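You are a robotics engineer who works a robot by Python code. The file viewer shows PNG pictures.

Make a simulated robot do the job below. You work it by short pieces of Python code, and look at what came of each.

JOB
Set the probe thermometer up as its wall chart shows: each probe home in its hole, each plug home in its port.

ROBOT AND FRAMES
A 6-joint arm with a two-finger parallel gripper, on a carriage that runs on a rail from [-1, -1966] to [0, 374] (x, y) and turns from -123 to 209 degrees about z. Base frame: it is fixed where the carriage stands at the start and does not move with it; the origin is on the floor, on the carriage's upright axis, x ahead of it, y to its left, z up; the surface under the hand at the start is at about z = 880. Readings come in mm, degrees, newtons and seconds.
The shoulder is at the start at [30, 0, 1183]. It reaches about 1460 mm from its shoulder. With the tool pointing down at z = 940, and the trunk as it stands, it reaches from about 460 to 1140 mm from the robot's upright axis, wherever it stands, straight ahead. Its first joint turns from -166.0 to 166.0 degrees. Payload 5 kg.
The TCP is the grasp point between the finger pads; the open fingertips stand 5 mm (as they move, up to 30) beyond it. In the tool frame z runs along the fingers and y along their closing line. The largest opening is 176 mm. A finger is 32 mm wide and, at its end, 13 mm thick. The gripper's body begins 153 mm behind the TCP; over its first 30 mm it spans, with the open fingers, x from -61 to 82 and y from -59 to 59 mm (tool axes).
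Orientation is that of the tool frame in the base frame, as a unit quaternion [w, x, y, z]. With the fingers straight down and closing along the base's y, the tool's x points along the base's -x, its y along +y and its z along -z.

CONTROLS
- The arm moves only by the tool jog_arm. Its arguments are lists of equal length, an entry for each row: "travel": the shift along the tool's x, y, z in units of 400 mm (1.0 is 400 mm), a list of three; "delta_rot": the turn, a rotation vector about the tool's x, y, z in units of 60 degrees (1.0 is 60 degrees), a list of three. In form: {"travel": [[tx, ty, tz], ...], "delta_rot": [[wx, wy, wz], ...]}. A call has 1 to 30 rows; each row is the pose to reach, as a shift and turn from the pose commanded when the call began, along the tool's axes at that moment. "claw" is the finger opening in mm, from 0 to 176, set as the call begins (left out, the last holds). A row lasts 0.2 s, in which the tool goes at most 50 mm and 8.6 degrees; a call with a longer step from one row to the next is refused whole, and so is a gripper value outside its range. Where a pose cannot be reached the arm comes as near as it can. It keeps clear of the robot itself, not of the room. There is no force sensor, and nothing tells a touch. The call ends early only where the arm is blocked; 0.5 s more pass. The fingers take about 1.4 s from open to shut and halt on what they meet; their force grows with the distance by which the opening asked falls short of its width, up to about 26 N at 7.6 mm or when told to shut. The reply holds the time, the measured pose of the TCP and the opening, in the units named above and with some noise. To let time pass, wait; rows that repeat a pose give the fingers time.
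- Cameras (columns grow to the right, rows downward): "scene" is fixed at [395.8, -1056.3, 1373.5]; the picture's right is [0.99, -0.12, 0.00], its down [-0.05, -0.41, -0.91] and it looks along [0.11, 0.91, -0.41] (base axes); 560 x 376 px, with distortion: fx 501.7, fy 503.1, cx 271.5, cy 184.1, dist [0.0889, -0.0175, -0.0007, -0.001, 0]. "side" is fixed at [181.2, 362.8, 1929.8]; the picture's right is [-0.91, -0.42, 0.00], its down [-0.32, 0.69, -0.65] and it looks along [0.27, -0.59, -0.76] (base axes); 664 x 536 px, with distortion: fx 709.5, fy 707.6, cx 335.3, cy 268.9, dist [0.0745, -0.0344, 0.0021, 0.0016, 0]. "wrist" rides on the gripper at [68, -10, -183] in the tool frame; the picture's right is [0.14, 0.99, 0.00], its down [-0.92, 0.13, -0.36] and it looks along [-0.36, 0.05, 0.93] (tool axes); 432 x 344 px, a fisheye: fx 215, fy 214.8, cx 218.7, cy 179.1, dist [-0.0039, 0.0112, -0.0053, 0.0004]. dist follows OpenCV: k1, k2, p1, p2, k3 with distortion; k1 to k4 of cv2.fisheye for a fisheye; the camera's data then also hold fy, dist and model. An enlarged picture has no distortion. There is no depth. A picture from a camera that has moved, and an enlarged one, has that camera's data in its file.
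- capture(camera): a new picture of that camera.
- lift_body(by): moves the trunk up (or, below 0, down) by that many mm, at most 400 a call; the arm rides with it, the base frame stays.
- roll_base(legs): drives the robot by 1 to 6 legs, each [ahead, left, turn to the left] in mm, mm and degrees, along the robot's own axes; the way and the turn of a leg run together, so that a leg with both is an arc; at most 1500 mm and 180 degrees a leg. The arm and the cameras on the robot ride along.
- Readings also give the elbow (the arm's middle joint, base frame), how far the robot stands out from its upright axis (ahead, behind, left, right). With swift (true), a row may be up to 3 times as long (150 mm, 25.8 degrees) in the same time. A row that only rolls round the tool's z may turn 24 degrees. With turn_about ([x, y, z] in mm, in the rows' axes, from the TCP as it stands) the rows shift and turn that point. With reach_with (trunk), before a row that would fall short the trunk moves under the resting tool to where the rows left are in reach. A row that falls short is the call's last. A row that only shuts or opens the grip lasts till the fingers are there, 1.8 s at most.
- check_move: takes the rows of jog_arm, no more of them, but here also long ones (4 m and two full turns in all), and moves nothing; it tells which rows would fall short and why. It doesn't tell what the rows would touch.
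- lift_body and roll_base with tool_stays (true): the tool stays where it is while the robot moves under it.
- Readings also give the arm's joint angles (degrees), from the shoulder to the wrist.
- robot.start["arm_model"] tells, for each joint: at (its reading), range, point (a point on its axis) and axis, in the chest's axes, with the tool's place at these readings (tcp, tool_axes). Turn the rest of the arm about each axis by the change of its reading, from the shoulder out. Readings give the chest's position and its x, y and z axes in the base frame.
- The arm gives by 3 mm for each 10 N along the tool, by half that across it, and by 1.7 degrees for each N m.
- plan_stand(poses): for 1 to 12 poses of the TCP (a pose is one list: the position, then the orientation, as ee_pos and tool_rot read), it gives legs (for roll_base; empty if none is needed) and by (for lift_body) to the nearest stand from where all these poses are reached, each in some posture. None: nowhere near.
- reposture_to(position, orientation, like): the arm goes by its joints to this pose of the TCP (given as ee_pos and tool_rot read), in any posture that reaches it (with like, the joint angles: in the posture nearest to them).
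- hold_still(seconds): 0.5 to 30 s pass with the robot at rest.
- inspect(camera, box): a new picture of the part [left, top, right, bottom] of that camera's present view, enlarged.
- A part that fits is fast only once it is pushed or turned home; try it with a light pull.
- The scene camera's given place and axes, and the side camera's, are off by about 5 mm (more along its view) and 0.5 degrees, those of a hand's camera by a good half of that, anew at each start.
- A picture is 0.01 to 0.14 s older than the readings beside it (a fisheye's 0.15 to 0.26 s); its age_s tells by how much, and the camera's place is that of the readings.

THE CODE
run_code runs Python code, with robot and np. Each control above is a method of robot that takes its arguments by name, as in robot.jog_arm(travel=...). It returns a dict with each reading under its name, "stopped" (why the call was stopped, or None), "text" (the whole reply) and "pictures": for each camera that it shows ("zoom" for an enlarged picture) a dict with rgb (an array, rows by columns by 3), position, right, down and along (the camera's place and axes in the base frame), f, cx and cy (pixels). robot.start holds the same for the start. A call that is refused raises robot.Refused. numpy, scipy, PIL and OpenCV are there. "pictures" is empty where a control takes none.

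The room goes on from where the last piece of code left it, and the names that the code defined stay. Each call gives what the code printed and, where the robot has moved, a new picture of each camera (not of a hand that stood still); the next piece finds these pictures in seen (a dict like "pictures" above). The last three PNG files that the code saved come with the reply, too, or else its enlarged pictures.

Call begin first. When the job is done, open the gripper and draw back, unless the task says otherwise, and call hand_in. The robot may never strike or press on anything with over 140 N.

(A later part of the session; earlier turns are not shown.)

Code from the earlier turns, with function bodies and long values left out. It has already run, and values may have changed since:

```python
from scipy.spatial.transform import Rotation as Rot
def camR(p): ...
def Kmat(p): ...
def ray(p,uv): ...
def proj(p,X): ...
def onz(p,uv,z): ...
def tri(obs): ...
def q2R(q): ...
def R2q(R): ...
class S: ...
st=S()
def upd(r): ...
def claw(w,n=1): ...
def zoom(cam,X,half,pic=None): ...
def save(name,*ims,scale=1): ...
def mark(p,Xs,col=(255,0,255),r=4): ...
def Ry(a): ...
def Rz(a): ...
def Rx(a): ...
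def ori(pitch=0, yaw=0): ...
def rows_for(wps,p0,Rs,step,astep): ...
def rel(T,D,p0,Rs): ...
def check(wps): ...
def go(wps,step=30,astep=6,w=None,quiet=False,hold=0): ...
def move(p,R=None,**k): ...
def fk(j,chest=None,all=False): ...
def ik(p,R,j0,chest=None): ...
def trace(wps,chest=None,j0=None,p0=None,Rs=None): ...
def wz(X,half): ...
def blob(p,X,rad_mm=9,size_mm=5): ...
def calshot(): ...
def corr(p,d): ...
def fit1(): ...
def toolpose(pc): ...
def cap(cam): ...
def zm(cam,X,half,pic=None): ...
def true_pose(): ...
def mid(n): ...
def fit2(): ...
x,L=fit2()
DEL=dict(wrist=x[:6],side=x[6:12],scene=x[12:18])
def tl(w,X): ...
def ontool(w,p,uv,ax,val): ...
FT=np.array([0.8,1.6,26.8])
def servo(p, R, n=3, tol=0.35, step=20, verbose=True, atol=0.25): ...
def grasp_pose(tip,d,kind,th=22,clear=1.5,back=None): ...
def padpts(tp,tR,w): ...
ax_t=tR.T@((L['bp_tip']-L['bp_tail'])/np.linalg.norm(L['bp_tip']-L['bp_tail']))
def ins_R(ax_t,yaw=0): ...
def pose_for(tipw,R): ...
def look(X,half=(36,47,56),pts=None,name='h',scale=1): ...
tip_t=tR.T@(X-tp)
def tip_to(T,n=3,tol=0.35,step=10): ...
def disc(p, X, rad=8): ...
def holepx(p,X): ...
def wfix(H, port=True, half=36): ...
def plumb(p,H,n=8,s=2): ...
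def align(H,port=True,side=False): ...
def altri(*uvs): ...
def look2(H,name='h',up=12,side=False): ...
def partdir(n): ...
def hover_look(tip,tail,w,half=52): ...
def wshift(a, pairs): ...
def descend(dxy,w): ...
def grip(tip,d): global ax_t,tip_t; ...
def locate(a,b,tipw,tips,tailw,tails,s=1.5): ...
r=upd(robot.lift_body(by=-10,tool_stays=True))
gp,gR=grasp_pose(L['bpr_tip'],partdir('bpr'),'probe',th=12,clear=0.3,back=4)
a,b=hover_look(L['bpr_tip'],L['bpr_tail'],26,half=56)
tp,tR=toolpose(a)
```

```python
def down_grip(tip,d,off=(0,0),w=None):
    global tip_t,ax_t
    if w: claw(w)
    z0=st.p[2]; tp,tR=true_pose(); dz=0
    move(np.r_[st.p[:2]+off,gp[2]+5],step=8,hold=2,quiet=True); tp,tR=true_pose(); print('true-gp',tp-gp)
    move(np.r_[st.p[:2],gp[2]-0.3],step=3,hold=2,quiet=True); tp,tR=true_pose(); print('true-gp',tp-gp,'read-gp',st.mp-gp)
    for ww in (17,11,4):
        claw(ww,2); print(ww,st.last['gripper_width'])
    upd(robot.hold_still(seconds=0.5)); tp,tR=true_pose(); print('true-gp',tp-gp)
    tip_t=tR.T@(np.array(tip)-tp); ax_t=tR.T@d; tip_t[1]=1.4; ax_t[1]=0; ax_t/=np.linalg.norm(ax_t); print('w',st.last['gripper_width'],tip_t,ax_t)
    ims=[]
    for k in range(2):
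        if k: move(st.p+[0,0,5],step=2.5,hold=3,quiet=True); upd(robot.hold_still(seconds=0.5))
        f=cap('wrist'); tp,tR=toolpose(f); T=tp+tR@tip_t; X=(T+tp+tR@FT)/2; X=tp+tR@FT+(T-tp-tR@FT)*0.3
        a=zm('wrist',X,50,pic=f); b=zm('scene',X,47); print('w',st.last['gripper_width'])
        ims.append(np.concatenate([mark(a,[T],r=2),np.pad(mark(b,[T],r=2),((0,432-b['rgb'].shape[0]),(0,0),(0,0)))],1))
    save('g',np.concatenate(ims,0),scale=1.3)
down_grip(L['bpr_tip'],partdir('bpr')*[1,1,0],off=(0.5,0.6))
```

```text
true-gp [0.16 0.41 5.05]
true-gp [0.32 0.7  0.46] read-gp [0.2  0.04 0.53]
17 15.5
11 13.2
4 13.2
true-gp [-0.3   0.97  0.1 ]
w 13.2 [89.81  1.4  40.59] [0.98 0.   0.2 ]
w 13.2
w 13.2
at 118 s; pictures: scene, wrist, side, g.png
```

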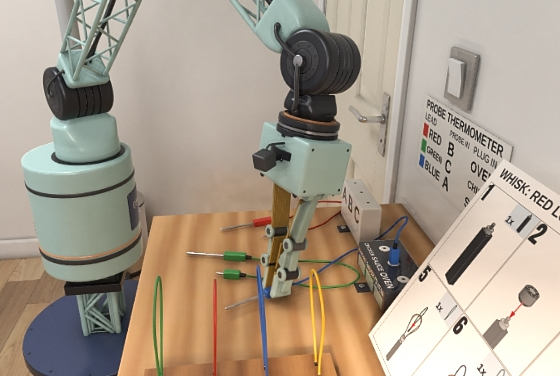

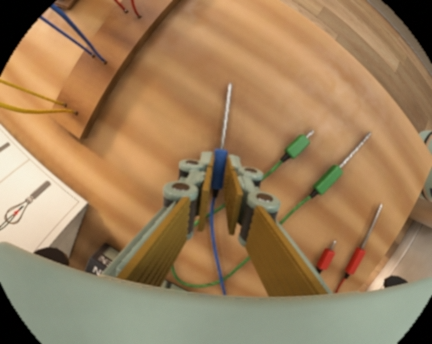

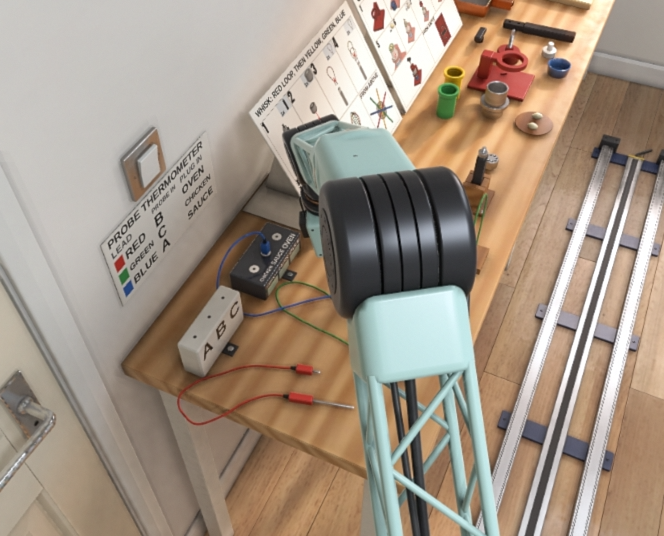

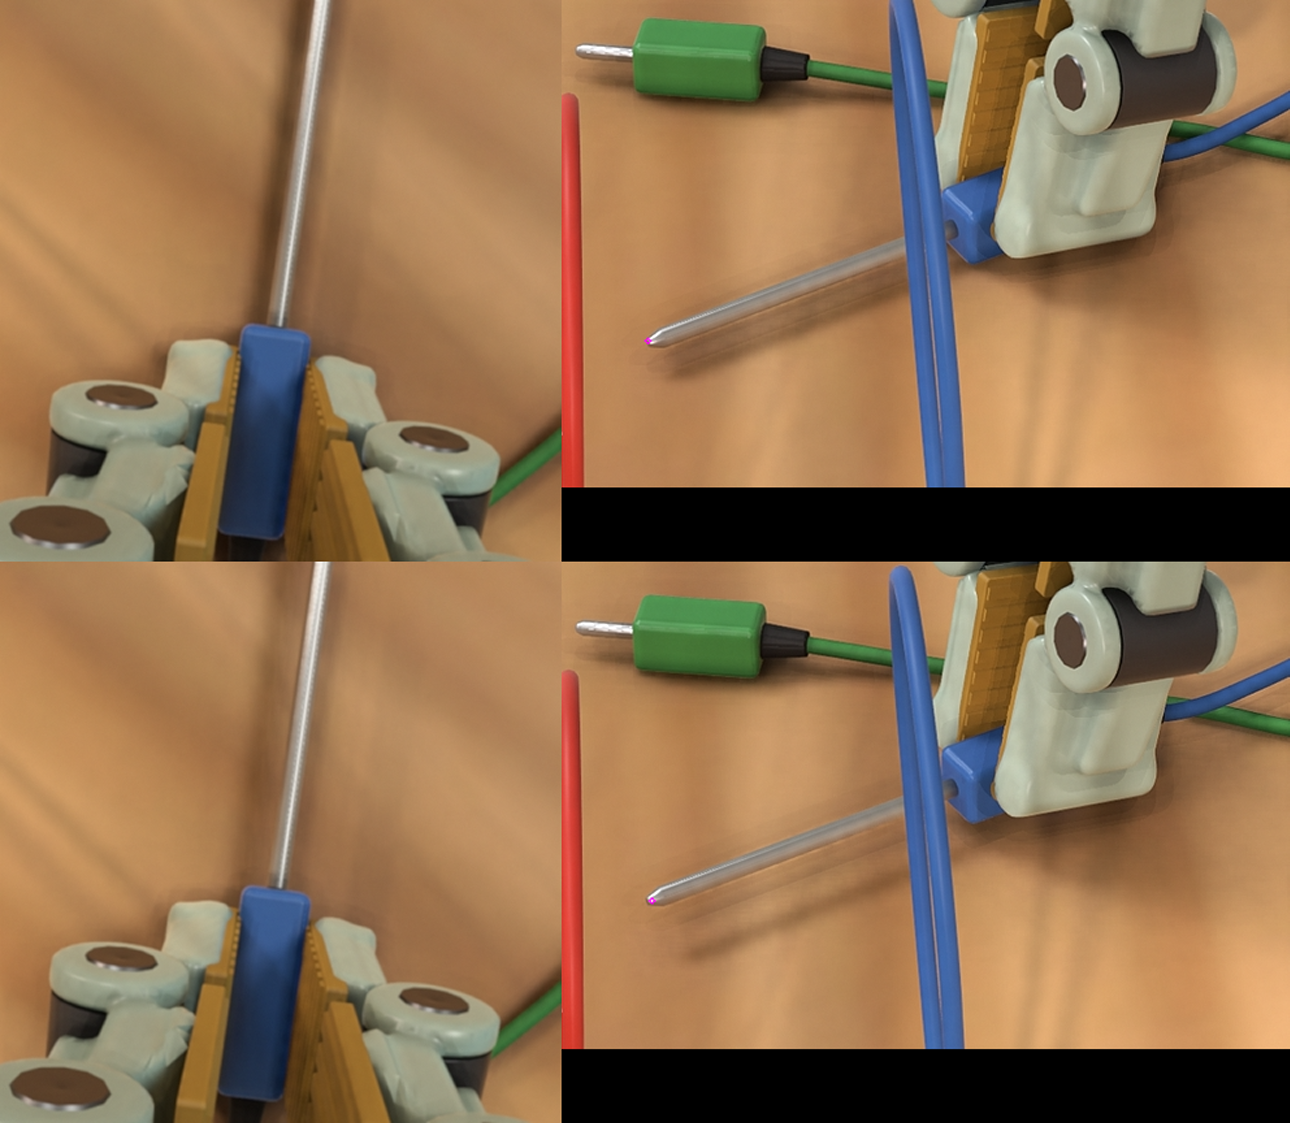

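```python
def held():
    w=st.last['gripper_width']
    if w<11: raise RuntimeError('lost it, w=%s'%w)
go([(st.p+[0,0,12],st.R)],step=4,hold=3); held()
go([(st.p+[0,0,30],st.R)],step=10,hold=1); held()
go([([500,-385,1020],ori(-3,15))],step=15,astep=4); held()
go([([530,-350,1085],ori(35,8))],step=15,astep=4); held()
```

```text
at [ 483.3 -397.9  927.1] err [ 0.4  -0.26 -0.87] aerr [ 0.2  -0.43 -0.15] w 13.0 j [54.7, 43.1, 0.0, 81.4, -13.5, 58.3, -72.7]
at [ 481.2 -397.5  956.3] err [-1.7   0.14 -1.67] aerr [ 0.2  -0.43 -0.15] w 13.0 j [54.8, 41.8, 0.0, 80.1, -13.1, 60.9, -73.4]
at [ 501.4 -384.8 1019.5] err [ 1.4  0.2 -0.5] aerr [ 0.2  -0.2   0.28] w 13.0 j [56.6, 38.9, 0.0, 77.2, -2.9, 65.0, -70.6]
at [ 530.1 -351.1 1084.9] err [ 0.1 -1.1 -0.1] aerr [ 0.21 -0.22 -0.24] w 13.1 j [67.2, 31.5, 0.0, 90.9, 42.4, 56.0, -99.0]
at 125 s; pictures: scene, wrist, side
```

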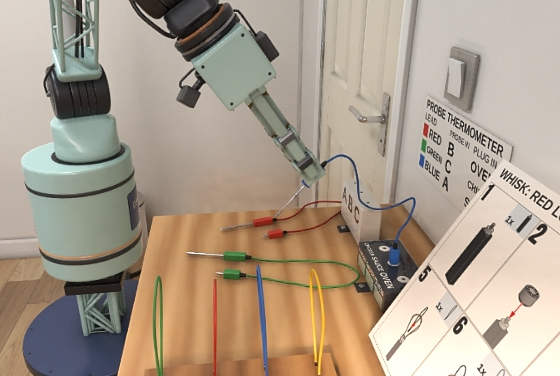

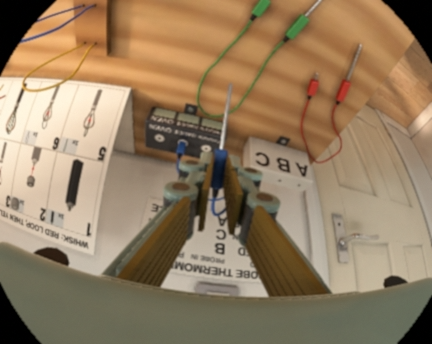

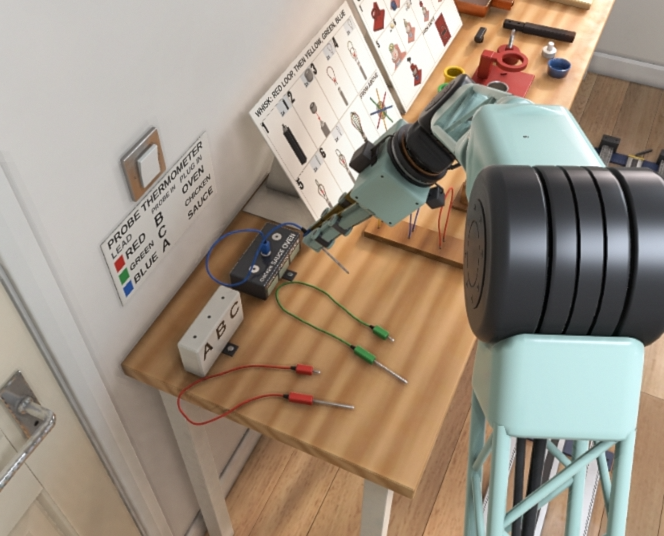

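```python
def ins_R(ax_t,yaw=0):
    R=ori(90-np.degrees(np.arctan2(ax_t[2],ax_t[0])),yaw); a=R@ax_t; v=np.cross(a,[0,0,-1]); n=np.linalg.norm(v)
    return R if n<1e-6 else Rot.from_rotvec(v/n*np.arcsin(n)).as_matrix()@R
Ri=ins_R(ax_t,8); H=L['A']
wps=[(pose_for([620,-320,1010],Ri),Ri),(pose_for([690,-280,1000],Ri),Ri),(pose_for([690,-180,990],Ri),Ri),(pose_for(H+[0,0,15],Ri),Ri)]
check(wps+[(pose_for(H+[0,0,-76],Ri),Ri)])
go(wps[:2],step=15,astep=4); held()
go(wps[2:],step=15,astep=4,hold=2); held()
def look3(H):
    a,off=wfix(H,port=False,half=52); tp,tR=toolpose(a); T=tp+tR@tip_t
    a2=zm('wrist',T+[0,0,30],52); a2['position']=a2['position']+off
    b=zm('scene',T+[0,0,30],47); c=zm('side',T+[0,0,30],56)
    P=[T,T-70*tR@ax_t,H]
    save('h',mark(a2,P,r=2),mark(b,P,r=2),mark(c,P,r=2)); print('tip-H',T-H,'off',off); return a2,b,c,tp,tR
a,b,c,tp,tR=look3(H)
```

```text
every row is in reach
at [ 668.7 -284.7 1096. ] err [-0.08 -0.3  -0.15] aerr [ 0.26 -0.08  0.04] w 13.1 j [65.4, 39.0, 0.0, 104.9, 96.5, 71.0, -143.1]
at [ 646.9 -158.8 1073.3] err [-0.71  0.84  0.42] aerr [0.25 0.01 0.05] w 13.1 j [62.3, 34.2, 0.0, 121.6, 103.1, 71.5, -155.7]
tip-H [ 1.85  0.53 17.39] off [0.15 0.1  0.42]
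at 131 s; pictures: scene, wrist, side, h.png
```

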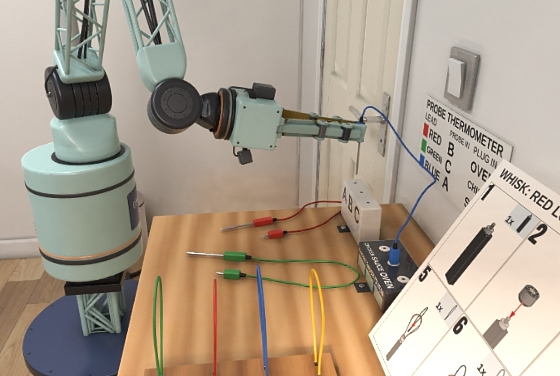

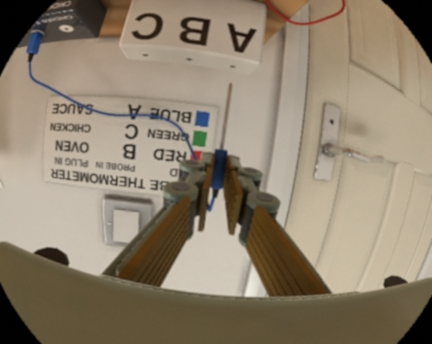

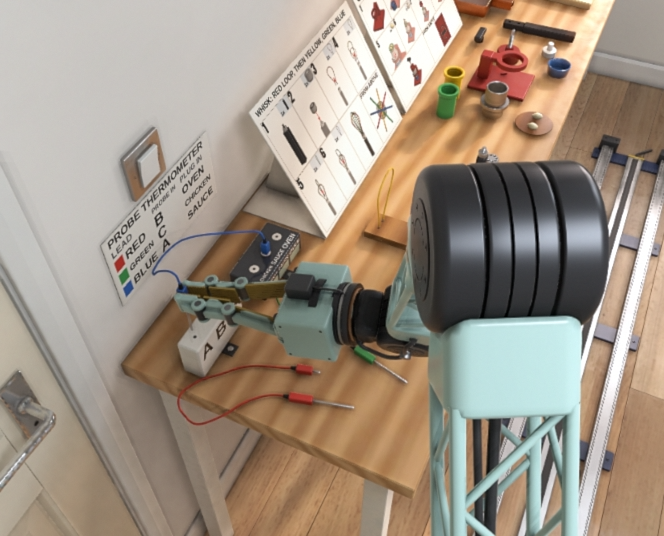

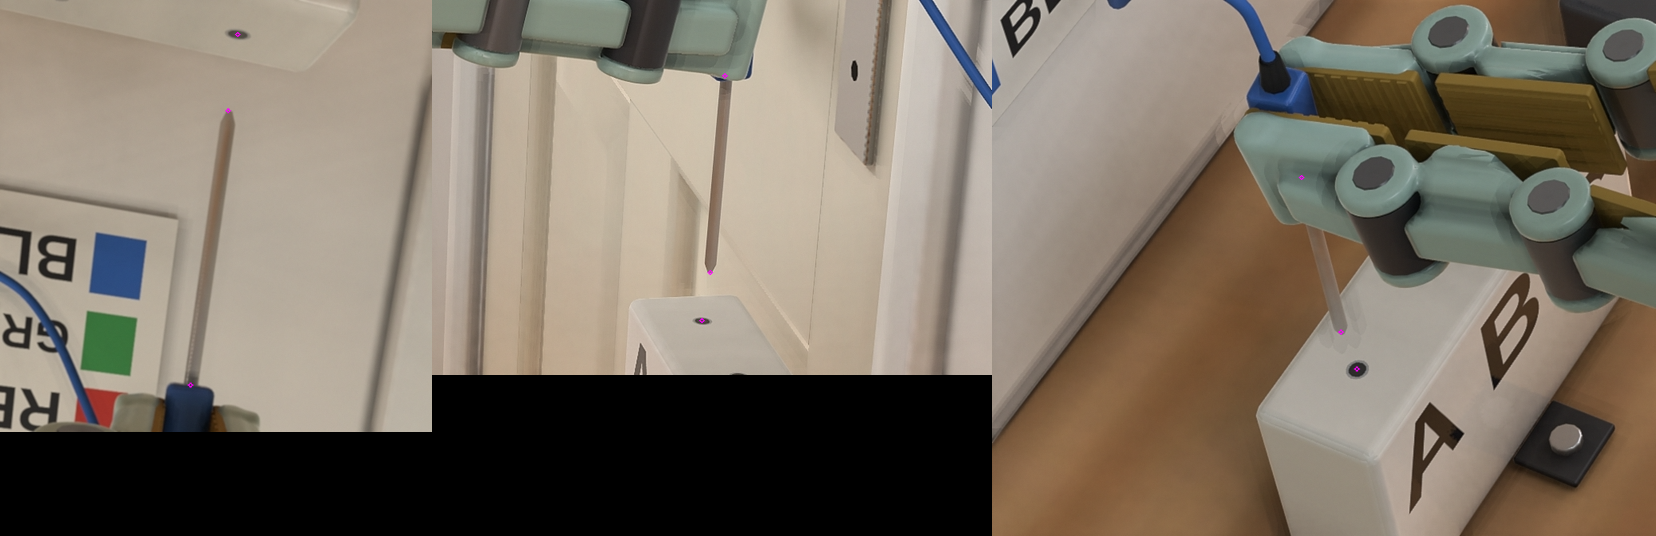

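```python
move(st.p+[-1.5,-0.5,-14.5],step=5,hold=2,quiet=True); e=align(H,port=False,side=True)
```

```text
tip-H by wrist [-0.26 -1.51  1.45] off [ 0.31 -0.85  0.43] axis [ 0.  0. -1.] w 13.1
at 132 s; pictures: scene, wrist, side, al.png
```

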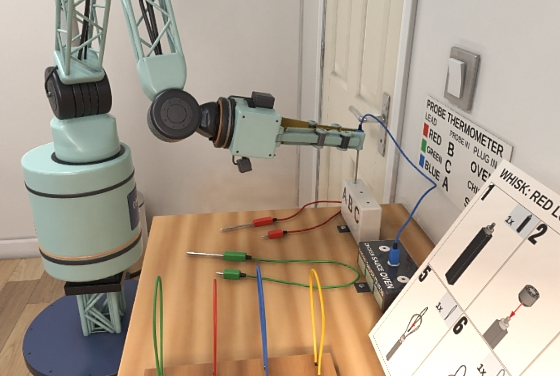

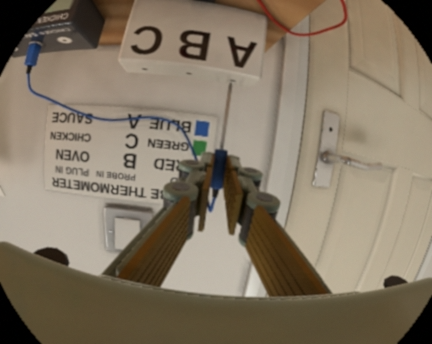

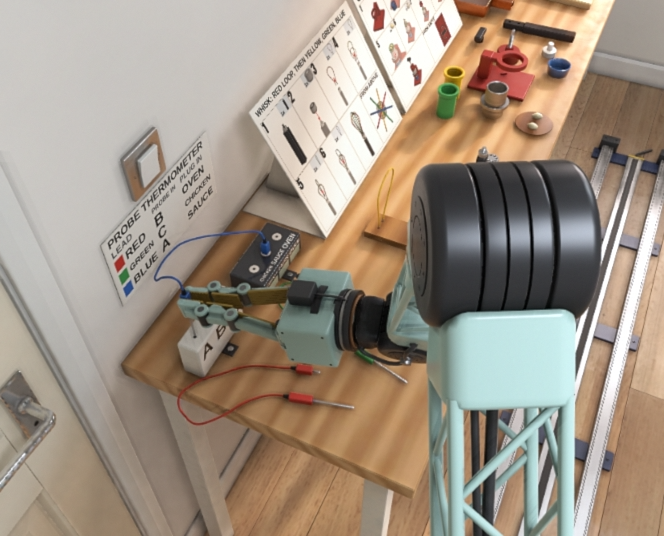

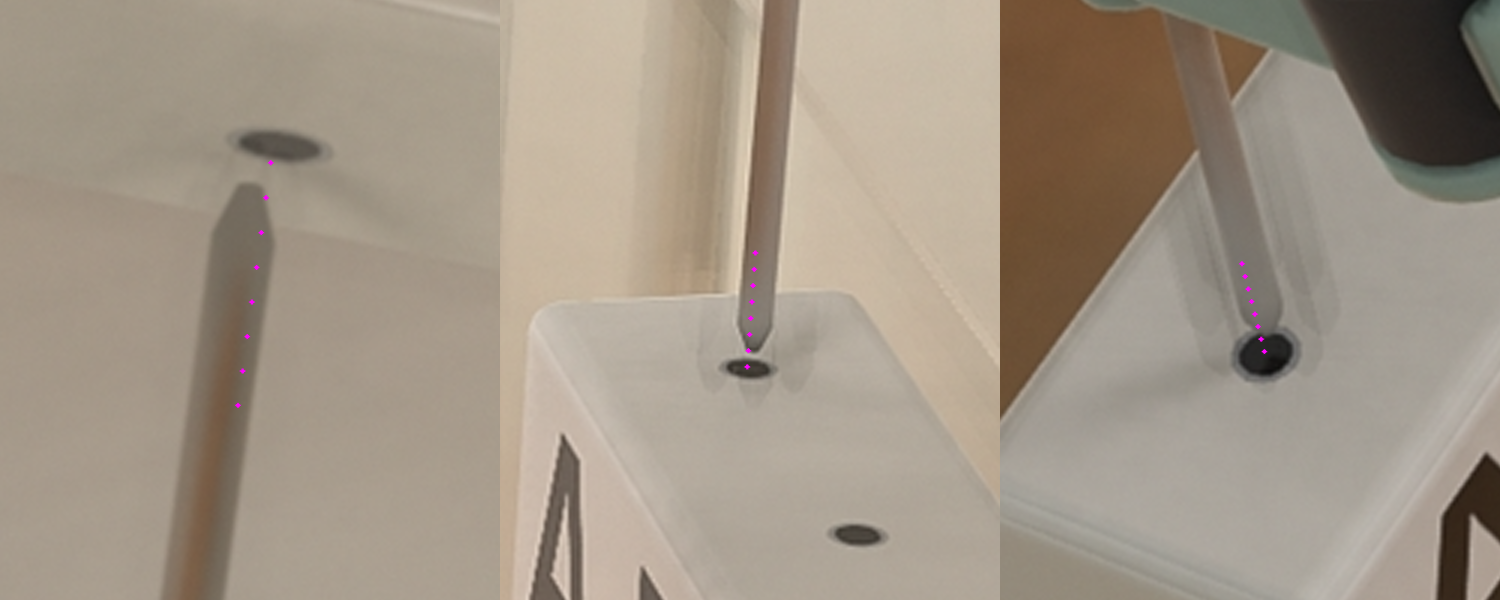

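```python
move(st.p+[0,1.2,0],hold=2,quiet=True); move(st.p+[0,0,-12],step=2,hold=2)
def look4(H,name='h'):
    f=cap('wrist'); tp,tR=toolpose(f); T=tp+tR@tip_t; Fc=T-70*tR@ax_t; X=(Fc+H)/2+[0,0,5]
    a=zm('wrist',X,48,pic=f); b=zm('scene',X,47); c=zm('side',X,56); P=[Fc,H]
    save(name,mark(a,P,r=2),mark(b,P,r=2),mark(c,P,r=2)); print('face-H',Fc-H,'true-cmd',tp-st.p,'read-cmd',st.mp-st.p,'axis',tR@ax_t,'w',st.last['gripper_width'])
look4(H)
```

```text
at [ 646.7 -159.5 1045.4] err [ 0.59 -0.56 -0.98] aerr [ 0.02 -0.    0.15] w 13.1 j [62.5, 36.5, 0.0, 122.2, 104.0, 72.3, -158.9]
face-H [-1.63 -0.63 58.91] true-cmd [-0.14 -1.37  0.39] read-cmd [ 0.59 -0.56 -0.98] axis [ 0.  0. -1.] w 13.1
at 134 s; pictures: scene, wrist, side, h.png
```

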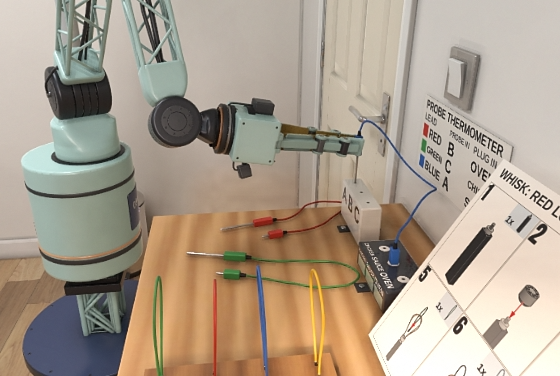

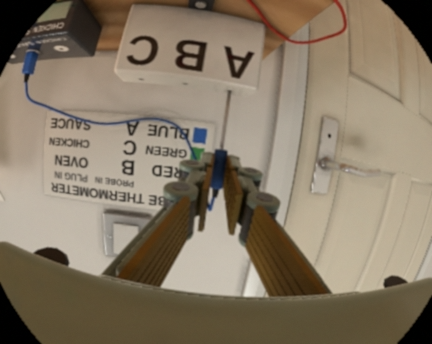

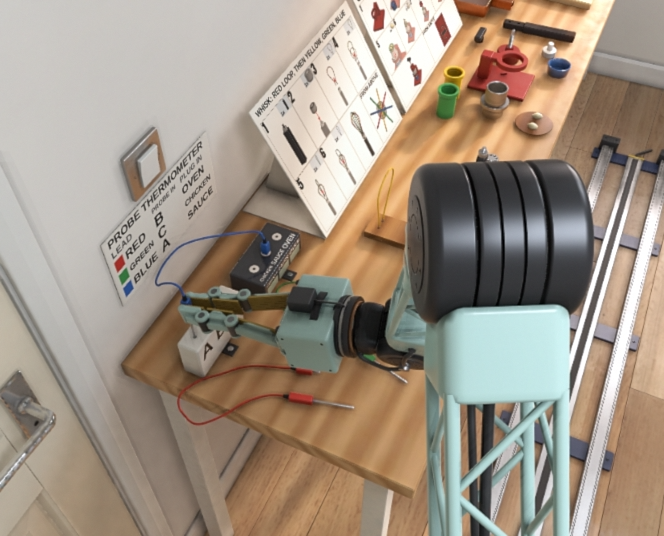

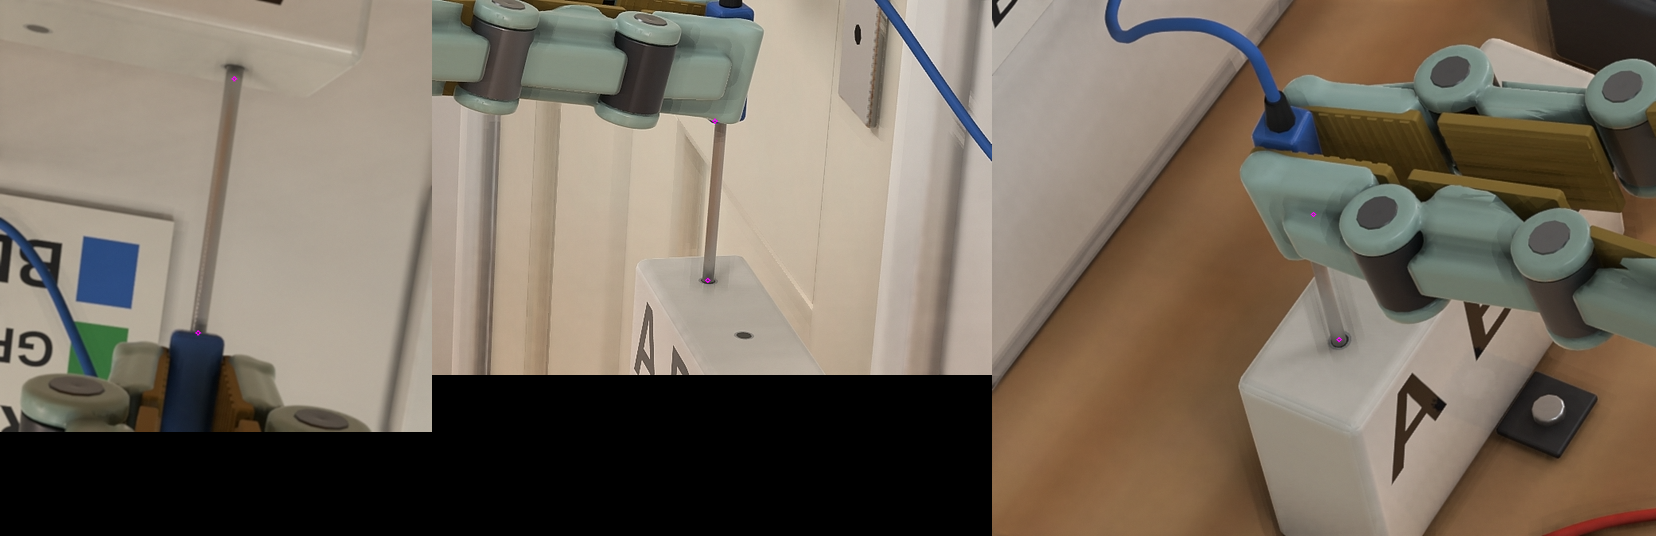

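```python
def feed(total,chunk=9,lim=4.5):
    done=0
    while done<total-1e-6:
        d=min(chunk,total-done); move(st.p+[0,0,-d],step=3,hold=1,quiet=True); done+=d
        tp,tR=true_pose(); g=((tp-st.p)+(st.mp-st.p))/2; print(done,'give',g,'tilt',np.degrees(Rot.from_matrix(tR@st.R.T).as_rotvec()))
        if g[2]>lim: print('gives'); break
feed(54); look4(H)
```

```text
9 give [ 0.85 -1.2   0.04] tilt [ 0.23 -0.05  0.18]
18 give [-0.41 -1.02  0.41] tilt [ 0.23 -0.31  0.14]
27 give [ 0.04 -1.01  0.71] tilt [ 0.29 -0.17  0.09]
36 give [-0.38 -0.7   1.26] tilt [ 0.04 -0.31  0.06]
45 give [-0.1  -0.76  2.13] tilt [ 0.24 -0.19  0.21]
54 give [ 0.21 -1.08  1.29] tilt [ 0.06 -0.66  0.1 ]
face-H [-1.19  0.35  6.81] true-cmd [ 0.02 -0.41  2.07] read-cmd [ 0.39 -1.76  0.52] axis [ 0.01  0.   -1.  ] w 12.8
at 140 s; pictures: scene, wrist, side, h.png
```

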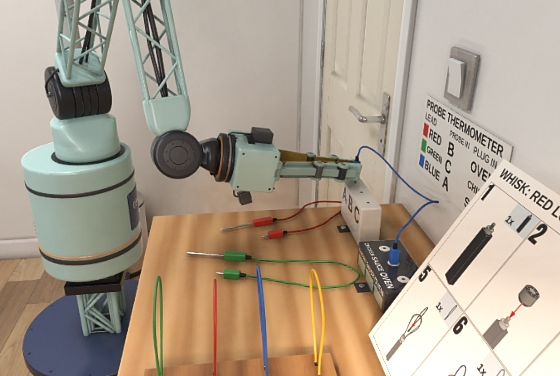

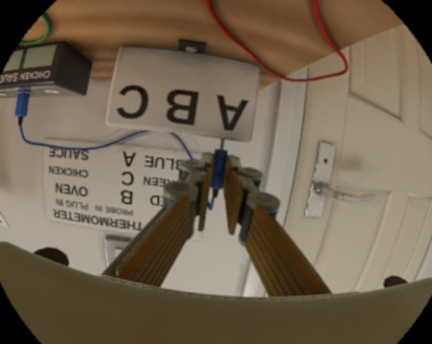

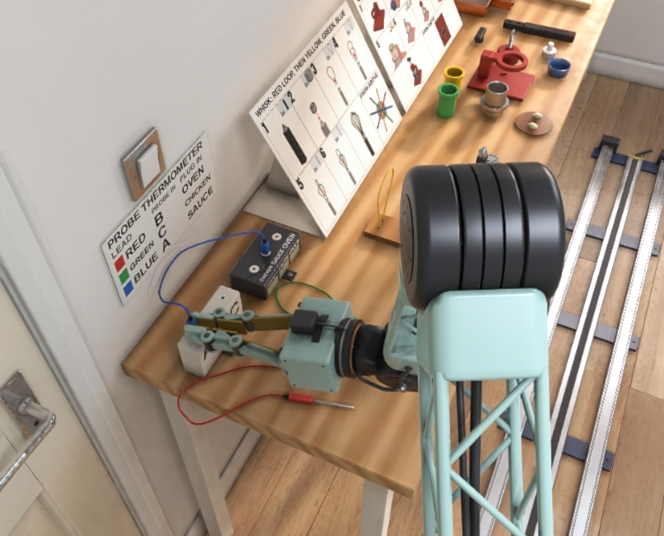

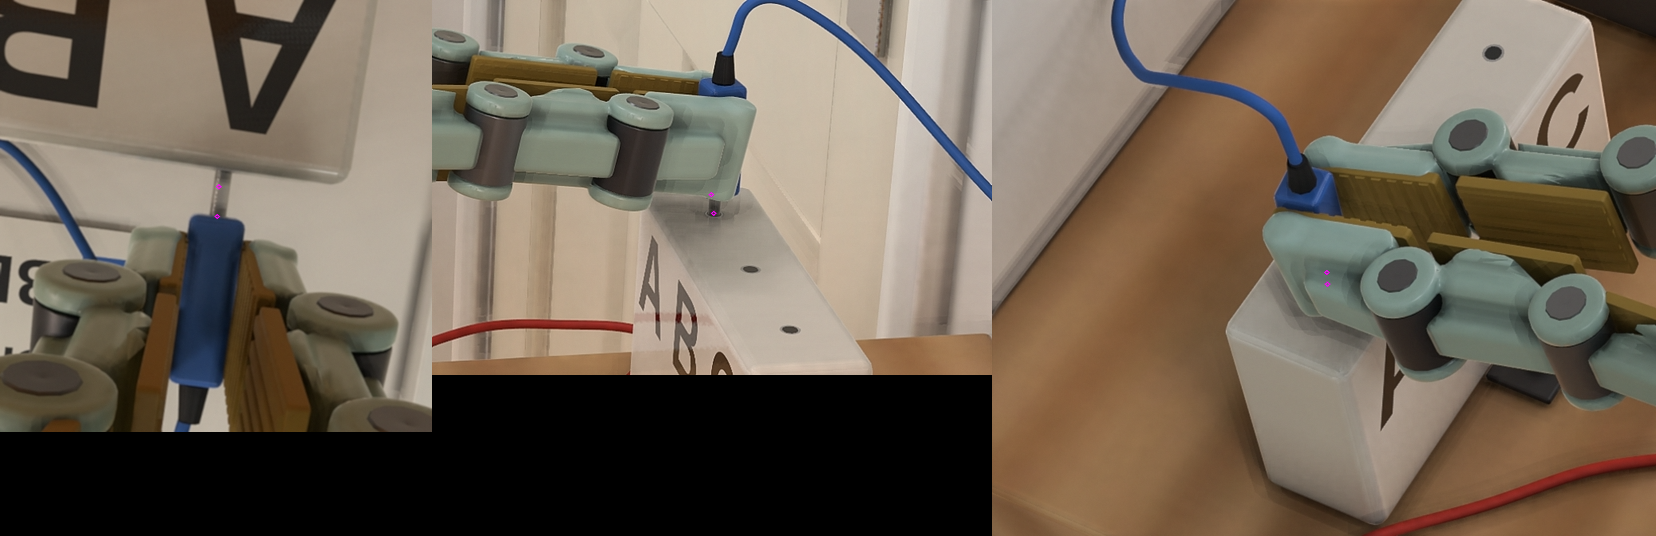

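```python
def press(steps,lim=4.2):
    for d in steps:
        move(st.p+[0,0,-d],step=1.5,hold=2,quiet=True); tp,tR=true_pose(); g=((tp-st.p)+(st.mp-st.p))/2
        print('cmd z',round(st.p[2],1),'z',round((tp[2]+st.mp[2])/2,1),'give',g,'w',st.last['gripper_width'])
        if g[2]>lim: break
press([4,3,1.5,1.5,1.5,1.5]); look4(H)
```

```text
cmd z 988.4 z 989.9 give [ 0.18 -0.34  1.48] w 12.8
cmd z 985.4 z 987.3 give [-0.01 -1.78  1.92] w 12.5
cmd z 983.9 z 986.2 give [-0.15 -1.16  2.34] w 12.5
cmd z 982.4 z 986.6 give [-0.38 -1.5   4.24] w 12.5
face-H [-1.46 -0.75 -0.95] true-cmd [-0.14 -1.64  4.36] read-cmd [-0.61 -1.36  4.12] axis [ 0.01  0.   -1.  ] w 12.5
at 143 s; pictures: scene, wrist, side, h.png
```

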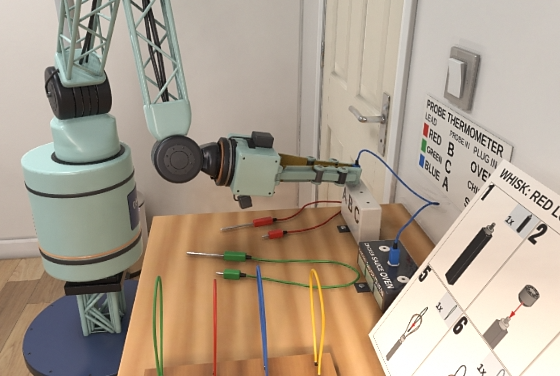

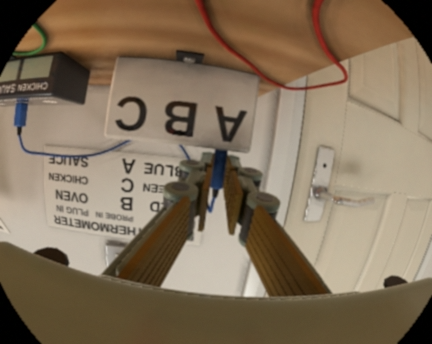

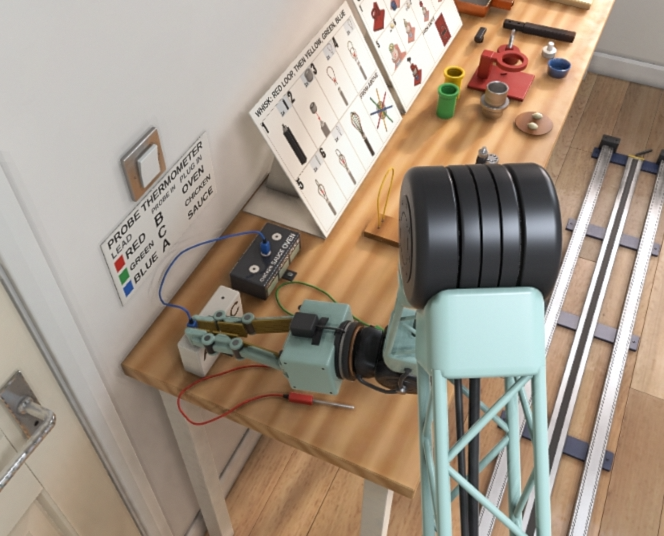

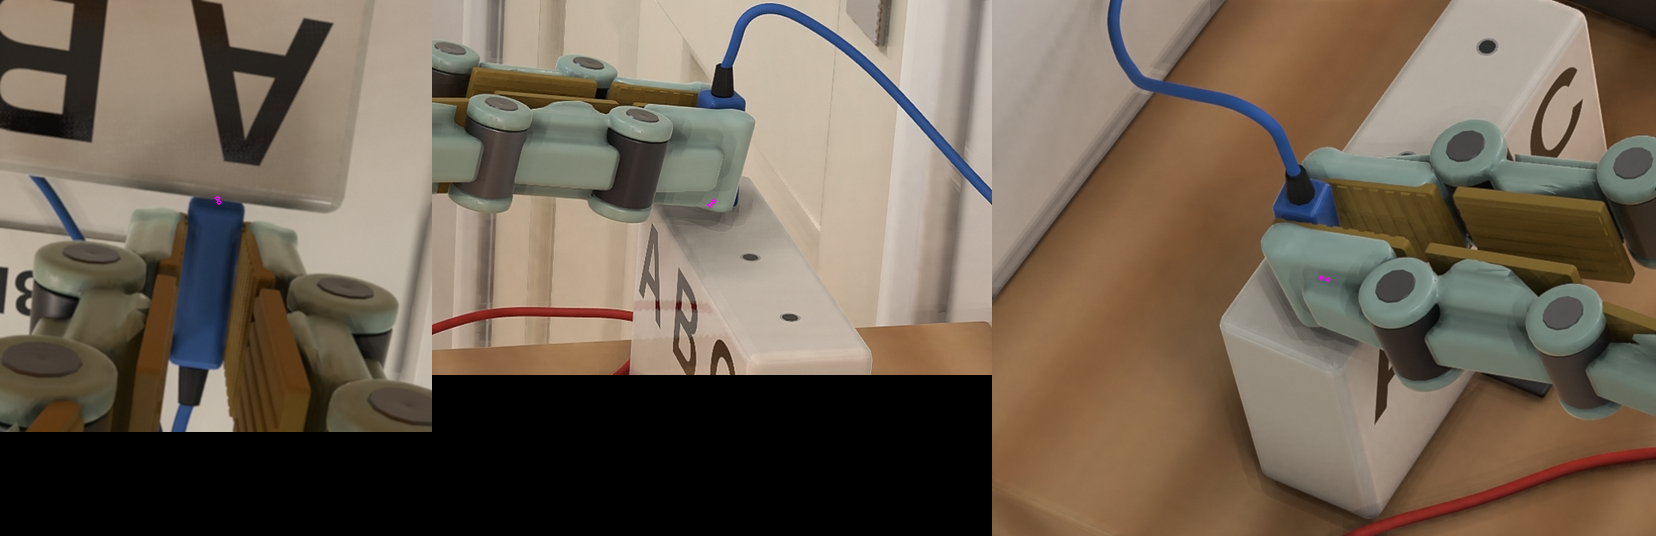

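```python
def pulltest(H,steps=(3,1.5,1.2,0.8)):
    ims=[]; zp=st.p[2]
    for dz in steps:
        move(st.p+[0,0,dz],step=1.5,hold=2,quiet=True); f=cap('wrist'); tp,tR=toolpose(f); a=zm('wrist',H+[0,0,6],36,pic=f)
        ims.append(a); print(round(st.p[2]-zp,1),'z',round((tp[2]+st.mp[2])/2,1),'give',((tp-st.p)+(st.mp-st.p))/2)
    save('pull',*ims); return zp
def release(zp,neutral=3.5,w=26,back=55):
    move(np.r_[st.p[:2],zp],step=1.5,hold=2,quiet=True); move(np.r_[st.p[:2],zp+neutral],step=1.5,hold=1,quiet=True)
    claw(w); upd(robot.hold_still(seconds=0.5))
    go([(st.p+[0,0,3],st.R),(st.p-st.R[:,2]*back+[0,0,5],st.R)],step=10,hold=1)
zp=pulltest(H); release(zp); _=look2(H,side=True,up=20)
```

```text
3.0 z 986.6 give [-0.13 -1.19  1.19]
4.5 z 986.3 give [ 0.27 -1.09 -0.58]
5.7 z 986.7 give [ 0.34 -1.76 -1.43]
6.5 z 988.1 give [-0.09 -0.73 -0.79]
at [ 592.5 -167.  1000.9] err [-0.27 -0.56 -1.08] aerr [-0.01 -0.09 -0.17] w 25.8 j [67.2, 39.8, 0.0, 125.1, 101.5, 75.0, -164.8]
tip-H [-54.24  -6.18 -55.4 ] true-cmd [0.4  0.57 0.46] read-cmd [-0.27 -0.56 -1.08] axis [ 0.  0. -1.] w 25.8
at 152 s; pictures: scene, wrist, side, pull.png, h.png
```

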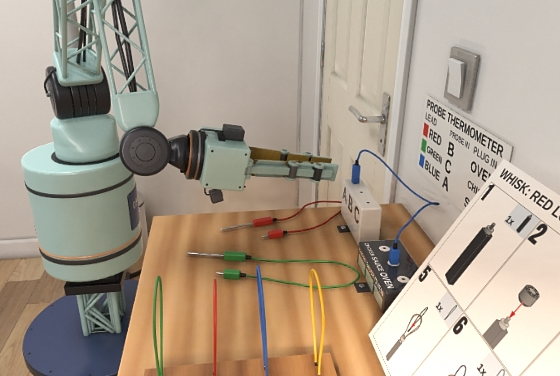

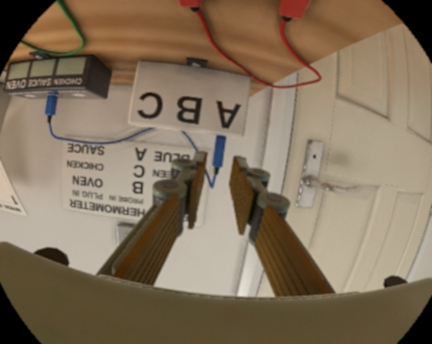

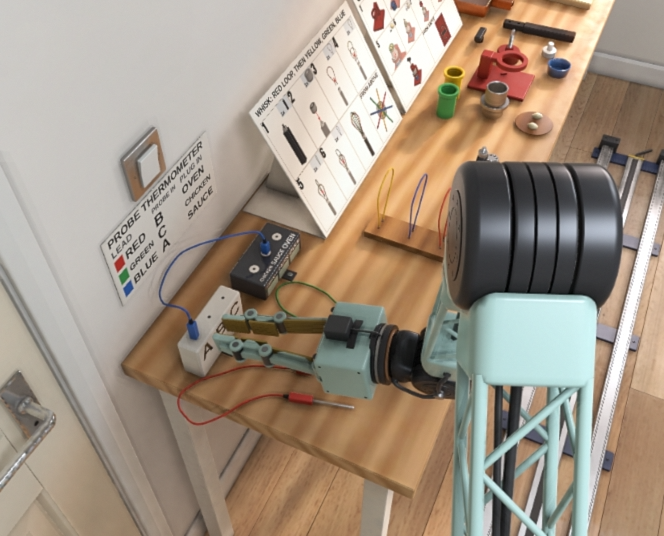

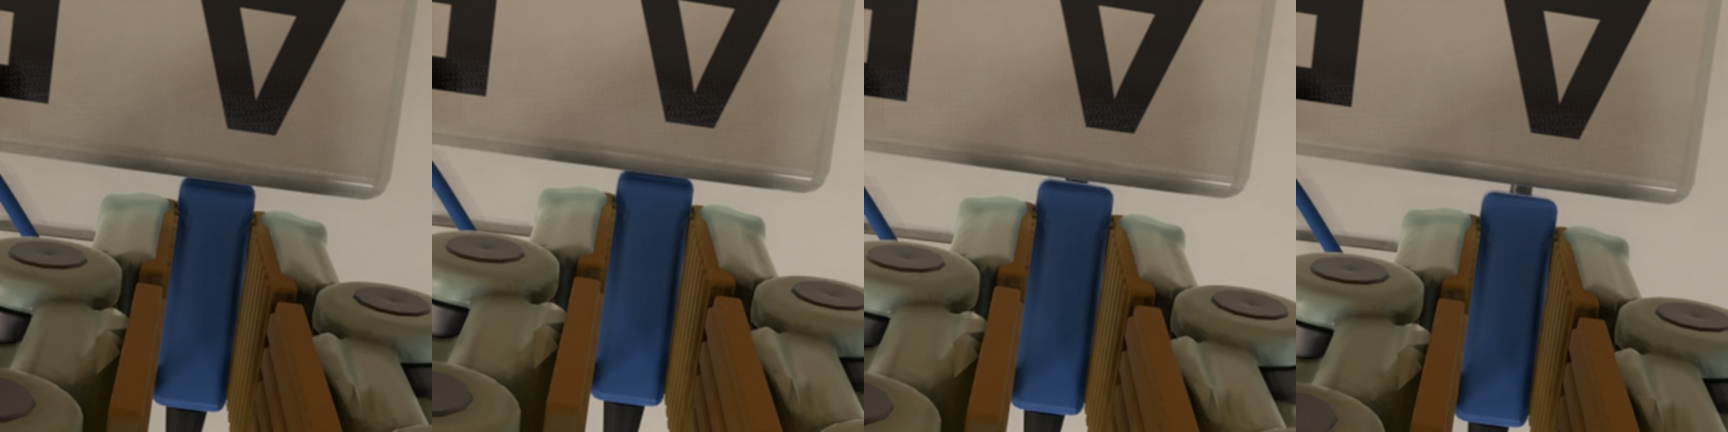

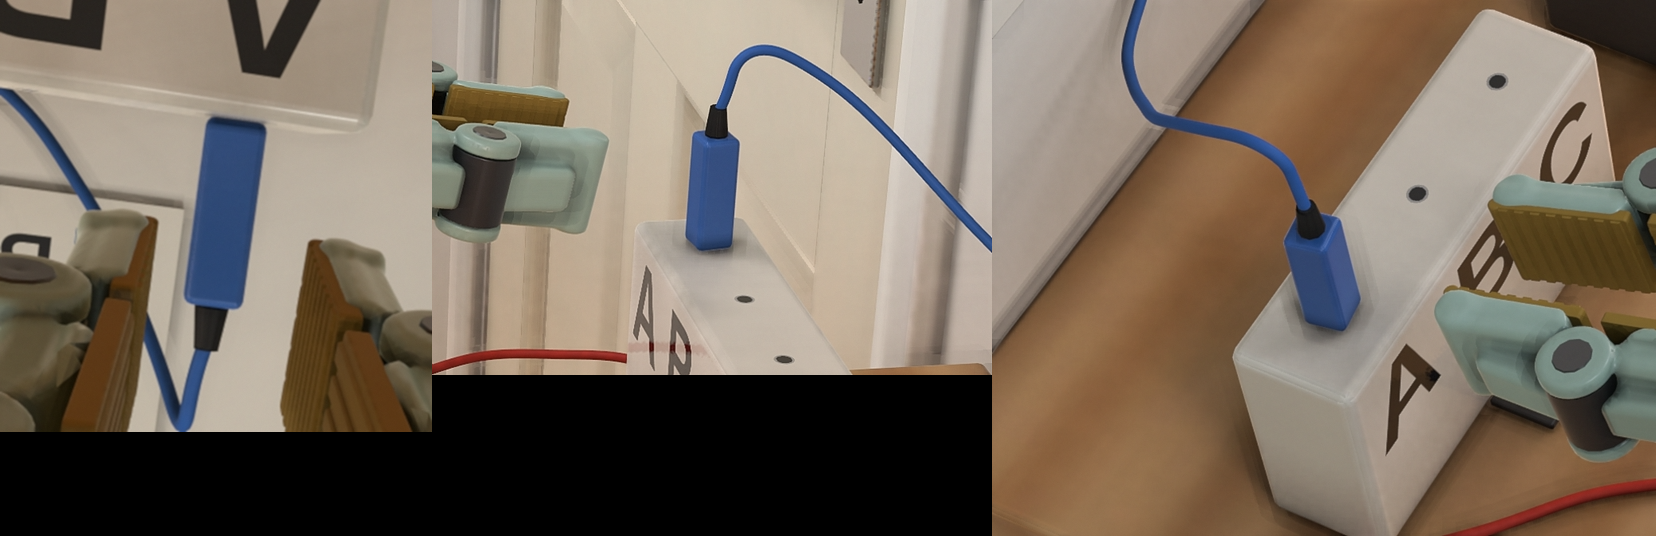

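```python
tp,tR=true_pose(); scn=corr(seen['scene'],DEL['scene'])
for uv in [(213,204),(222,201)]:
    o,d=ray(scn,uv); o=tR.T@(o-tp); d=tR.T@d
    for yy in (-25,5): print(uv,o+d*(yy-o[1])/d[1])
gp,gR=grasp_pose(L['gp_tip'],partdir('gp'),'plug',th=17,clear=0.2,back=3)
wps=[([560,-200,1060],ori(60,4)),([470,-300,1030],ori(10,-8)),(gp+[0,0,70],gR),(gp+[0,0,25],gR)]
check(wps); go(wps,w=28,step=22,astep=5,hold=2)
a,b=hover_look(L['gp_tip'],L['gp_tail'],28,half=40); tp,tR=toolpose(a); print(tp-gp)
```

```text
(213, 204) [  81.52  -25.   -204.09]
(213, 204) [  95.36    5.   -197.43]
(222, 201) [  74.23  -25.   -188.34]
(222, 201) [  87.8     5.   -181.11]
every row is in reach
at [ 421.  -346.9  935.4] err [-1.28 -2.14 -1.47] aerr [ 0.02 -0.11 -0.02] w 28.2 j [56.3, 41.8, 0.0, 84.1, -12.3, 67.1, -37.1]
[-0.8  -0.71 22.85]
at 158 s; pictures: scene, wrist, side, h.png
```

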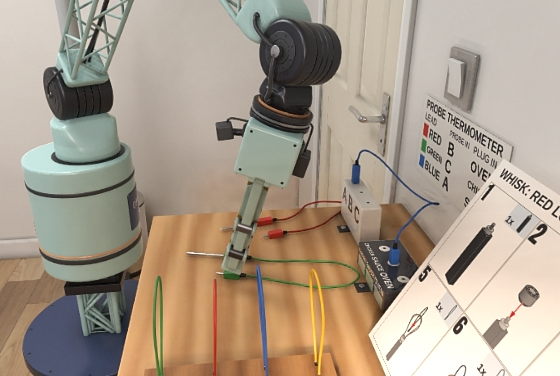

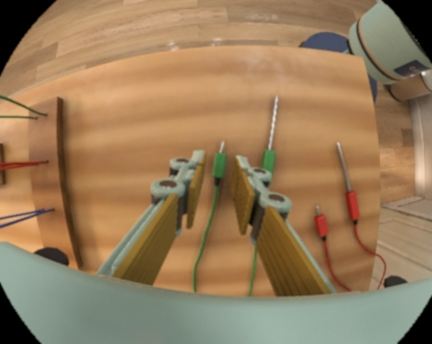

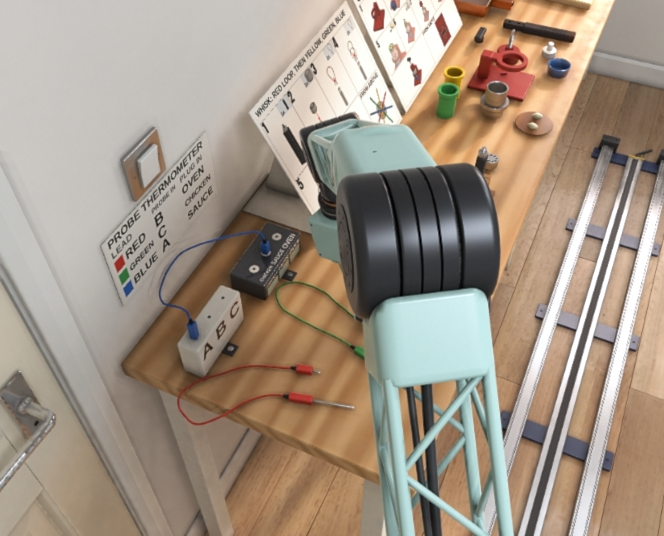

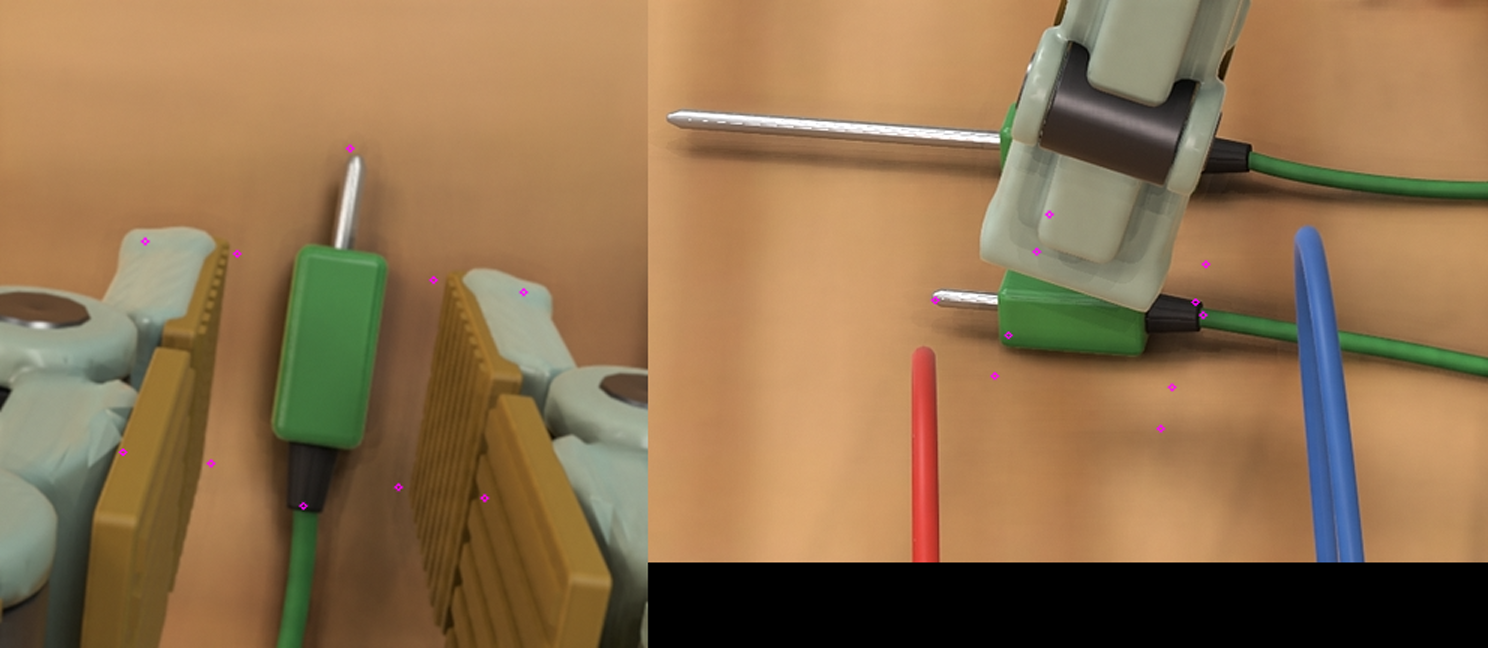

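```python
def down_grip(tip,d,off=(0,0),half=40):
    global tip_t,ax_t
    tp,tR=true_pose(); dz=((tp+st.mp)/2-st.p)[2]
    move(np.r_[st.p[:2]+off,gp[2]+5-dz],step=8,hold=2,quiet=True); tp,tR=true_pose(); print('true-gp',tp-gp,'read-gp',st.mp-gp)
    dz=(dz+((tp+st.mp)/2-st.p)[2])/2
    move(np.r_[st.p[:2],gp[2]-dz],step=3,hold=2,quiet=True); tp,tR=true_pose(); print('true-gp',tp-gp,'read-gp',st.mp-gp)
    for ww in (17,11,4):
        claw(ww,2); print(ww,st.last['gripper_width'])
    upd(robot.hold_still(seconds=0.5)); tp,tR=true_pose(); print('true-gp',tp-gp)
    tip_t=tR.T@(np.array(tip)-tp); ax_t=tR.T@d; tip_t[1]=1.4; ax_t[1]=0; ax_t/=np.linalg.norm(ax_t); print('w',st.last['gripper_width'],tip_t,ax_t)
    ims=[]
    for k in range(2):
        if k: move(st.p+[0,0,5],step=2.5,hold=3,quiet=True); upd(robot.hold_still(seconds=0.5))
        f=cap('wrist'); tp,tR=toolpose(f); T=tp+tR@tip_t; X=tp+tR@FT+(T-tp-tR@FT)*0.4
        a=zm('wrist',X,half,pic=f); b=zm('scene',X,47); print('w',st.last['gripper_width'])
        ims.append(np.concatenate([mark(a,[T],r=2),np.pad(mark(b,[T],r=2),((0,432-b['rgb'].shape[0]),(0,0),(0,0)))],1))
    save('g',np.concatenate(ims,0),scale=1.3)
down_grip(L['gp_tip'],partdir('gp')*[1,1,0],off=(1.3,0.6))
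```

```text
true-gp [-0.76 -0.47  6.53] read-gp [ 0.62 -0.74  6.73]
true-gp [ 1.23 -0.66 -0.34] read-gp [ 1.32 -0.54  0.13]
17 15.7
11 13.2
4 13.2
true-gp [ 0.95 -0.82 -0.45]
w 13.2 [33.56  1.4  34.27] [0.96 0.   0.29]
w 13.2
w 12.8
at 165 s; pictures: scene, wrist, side, g.png
```

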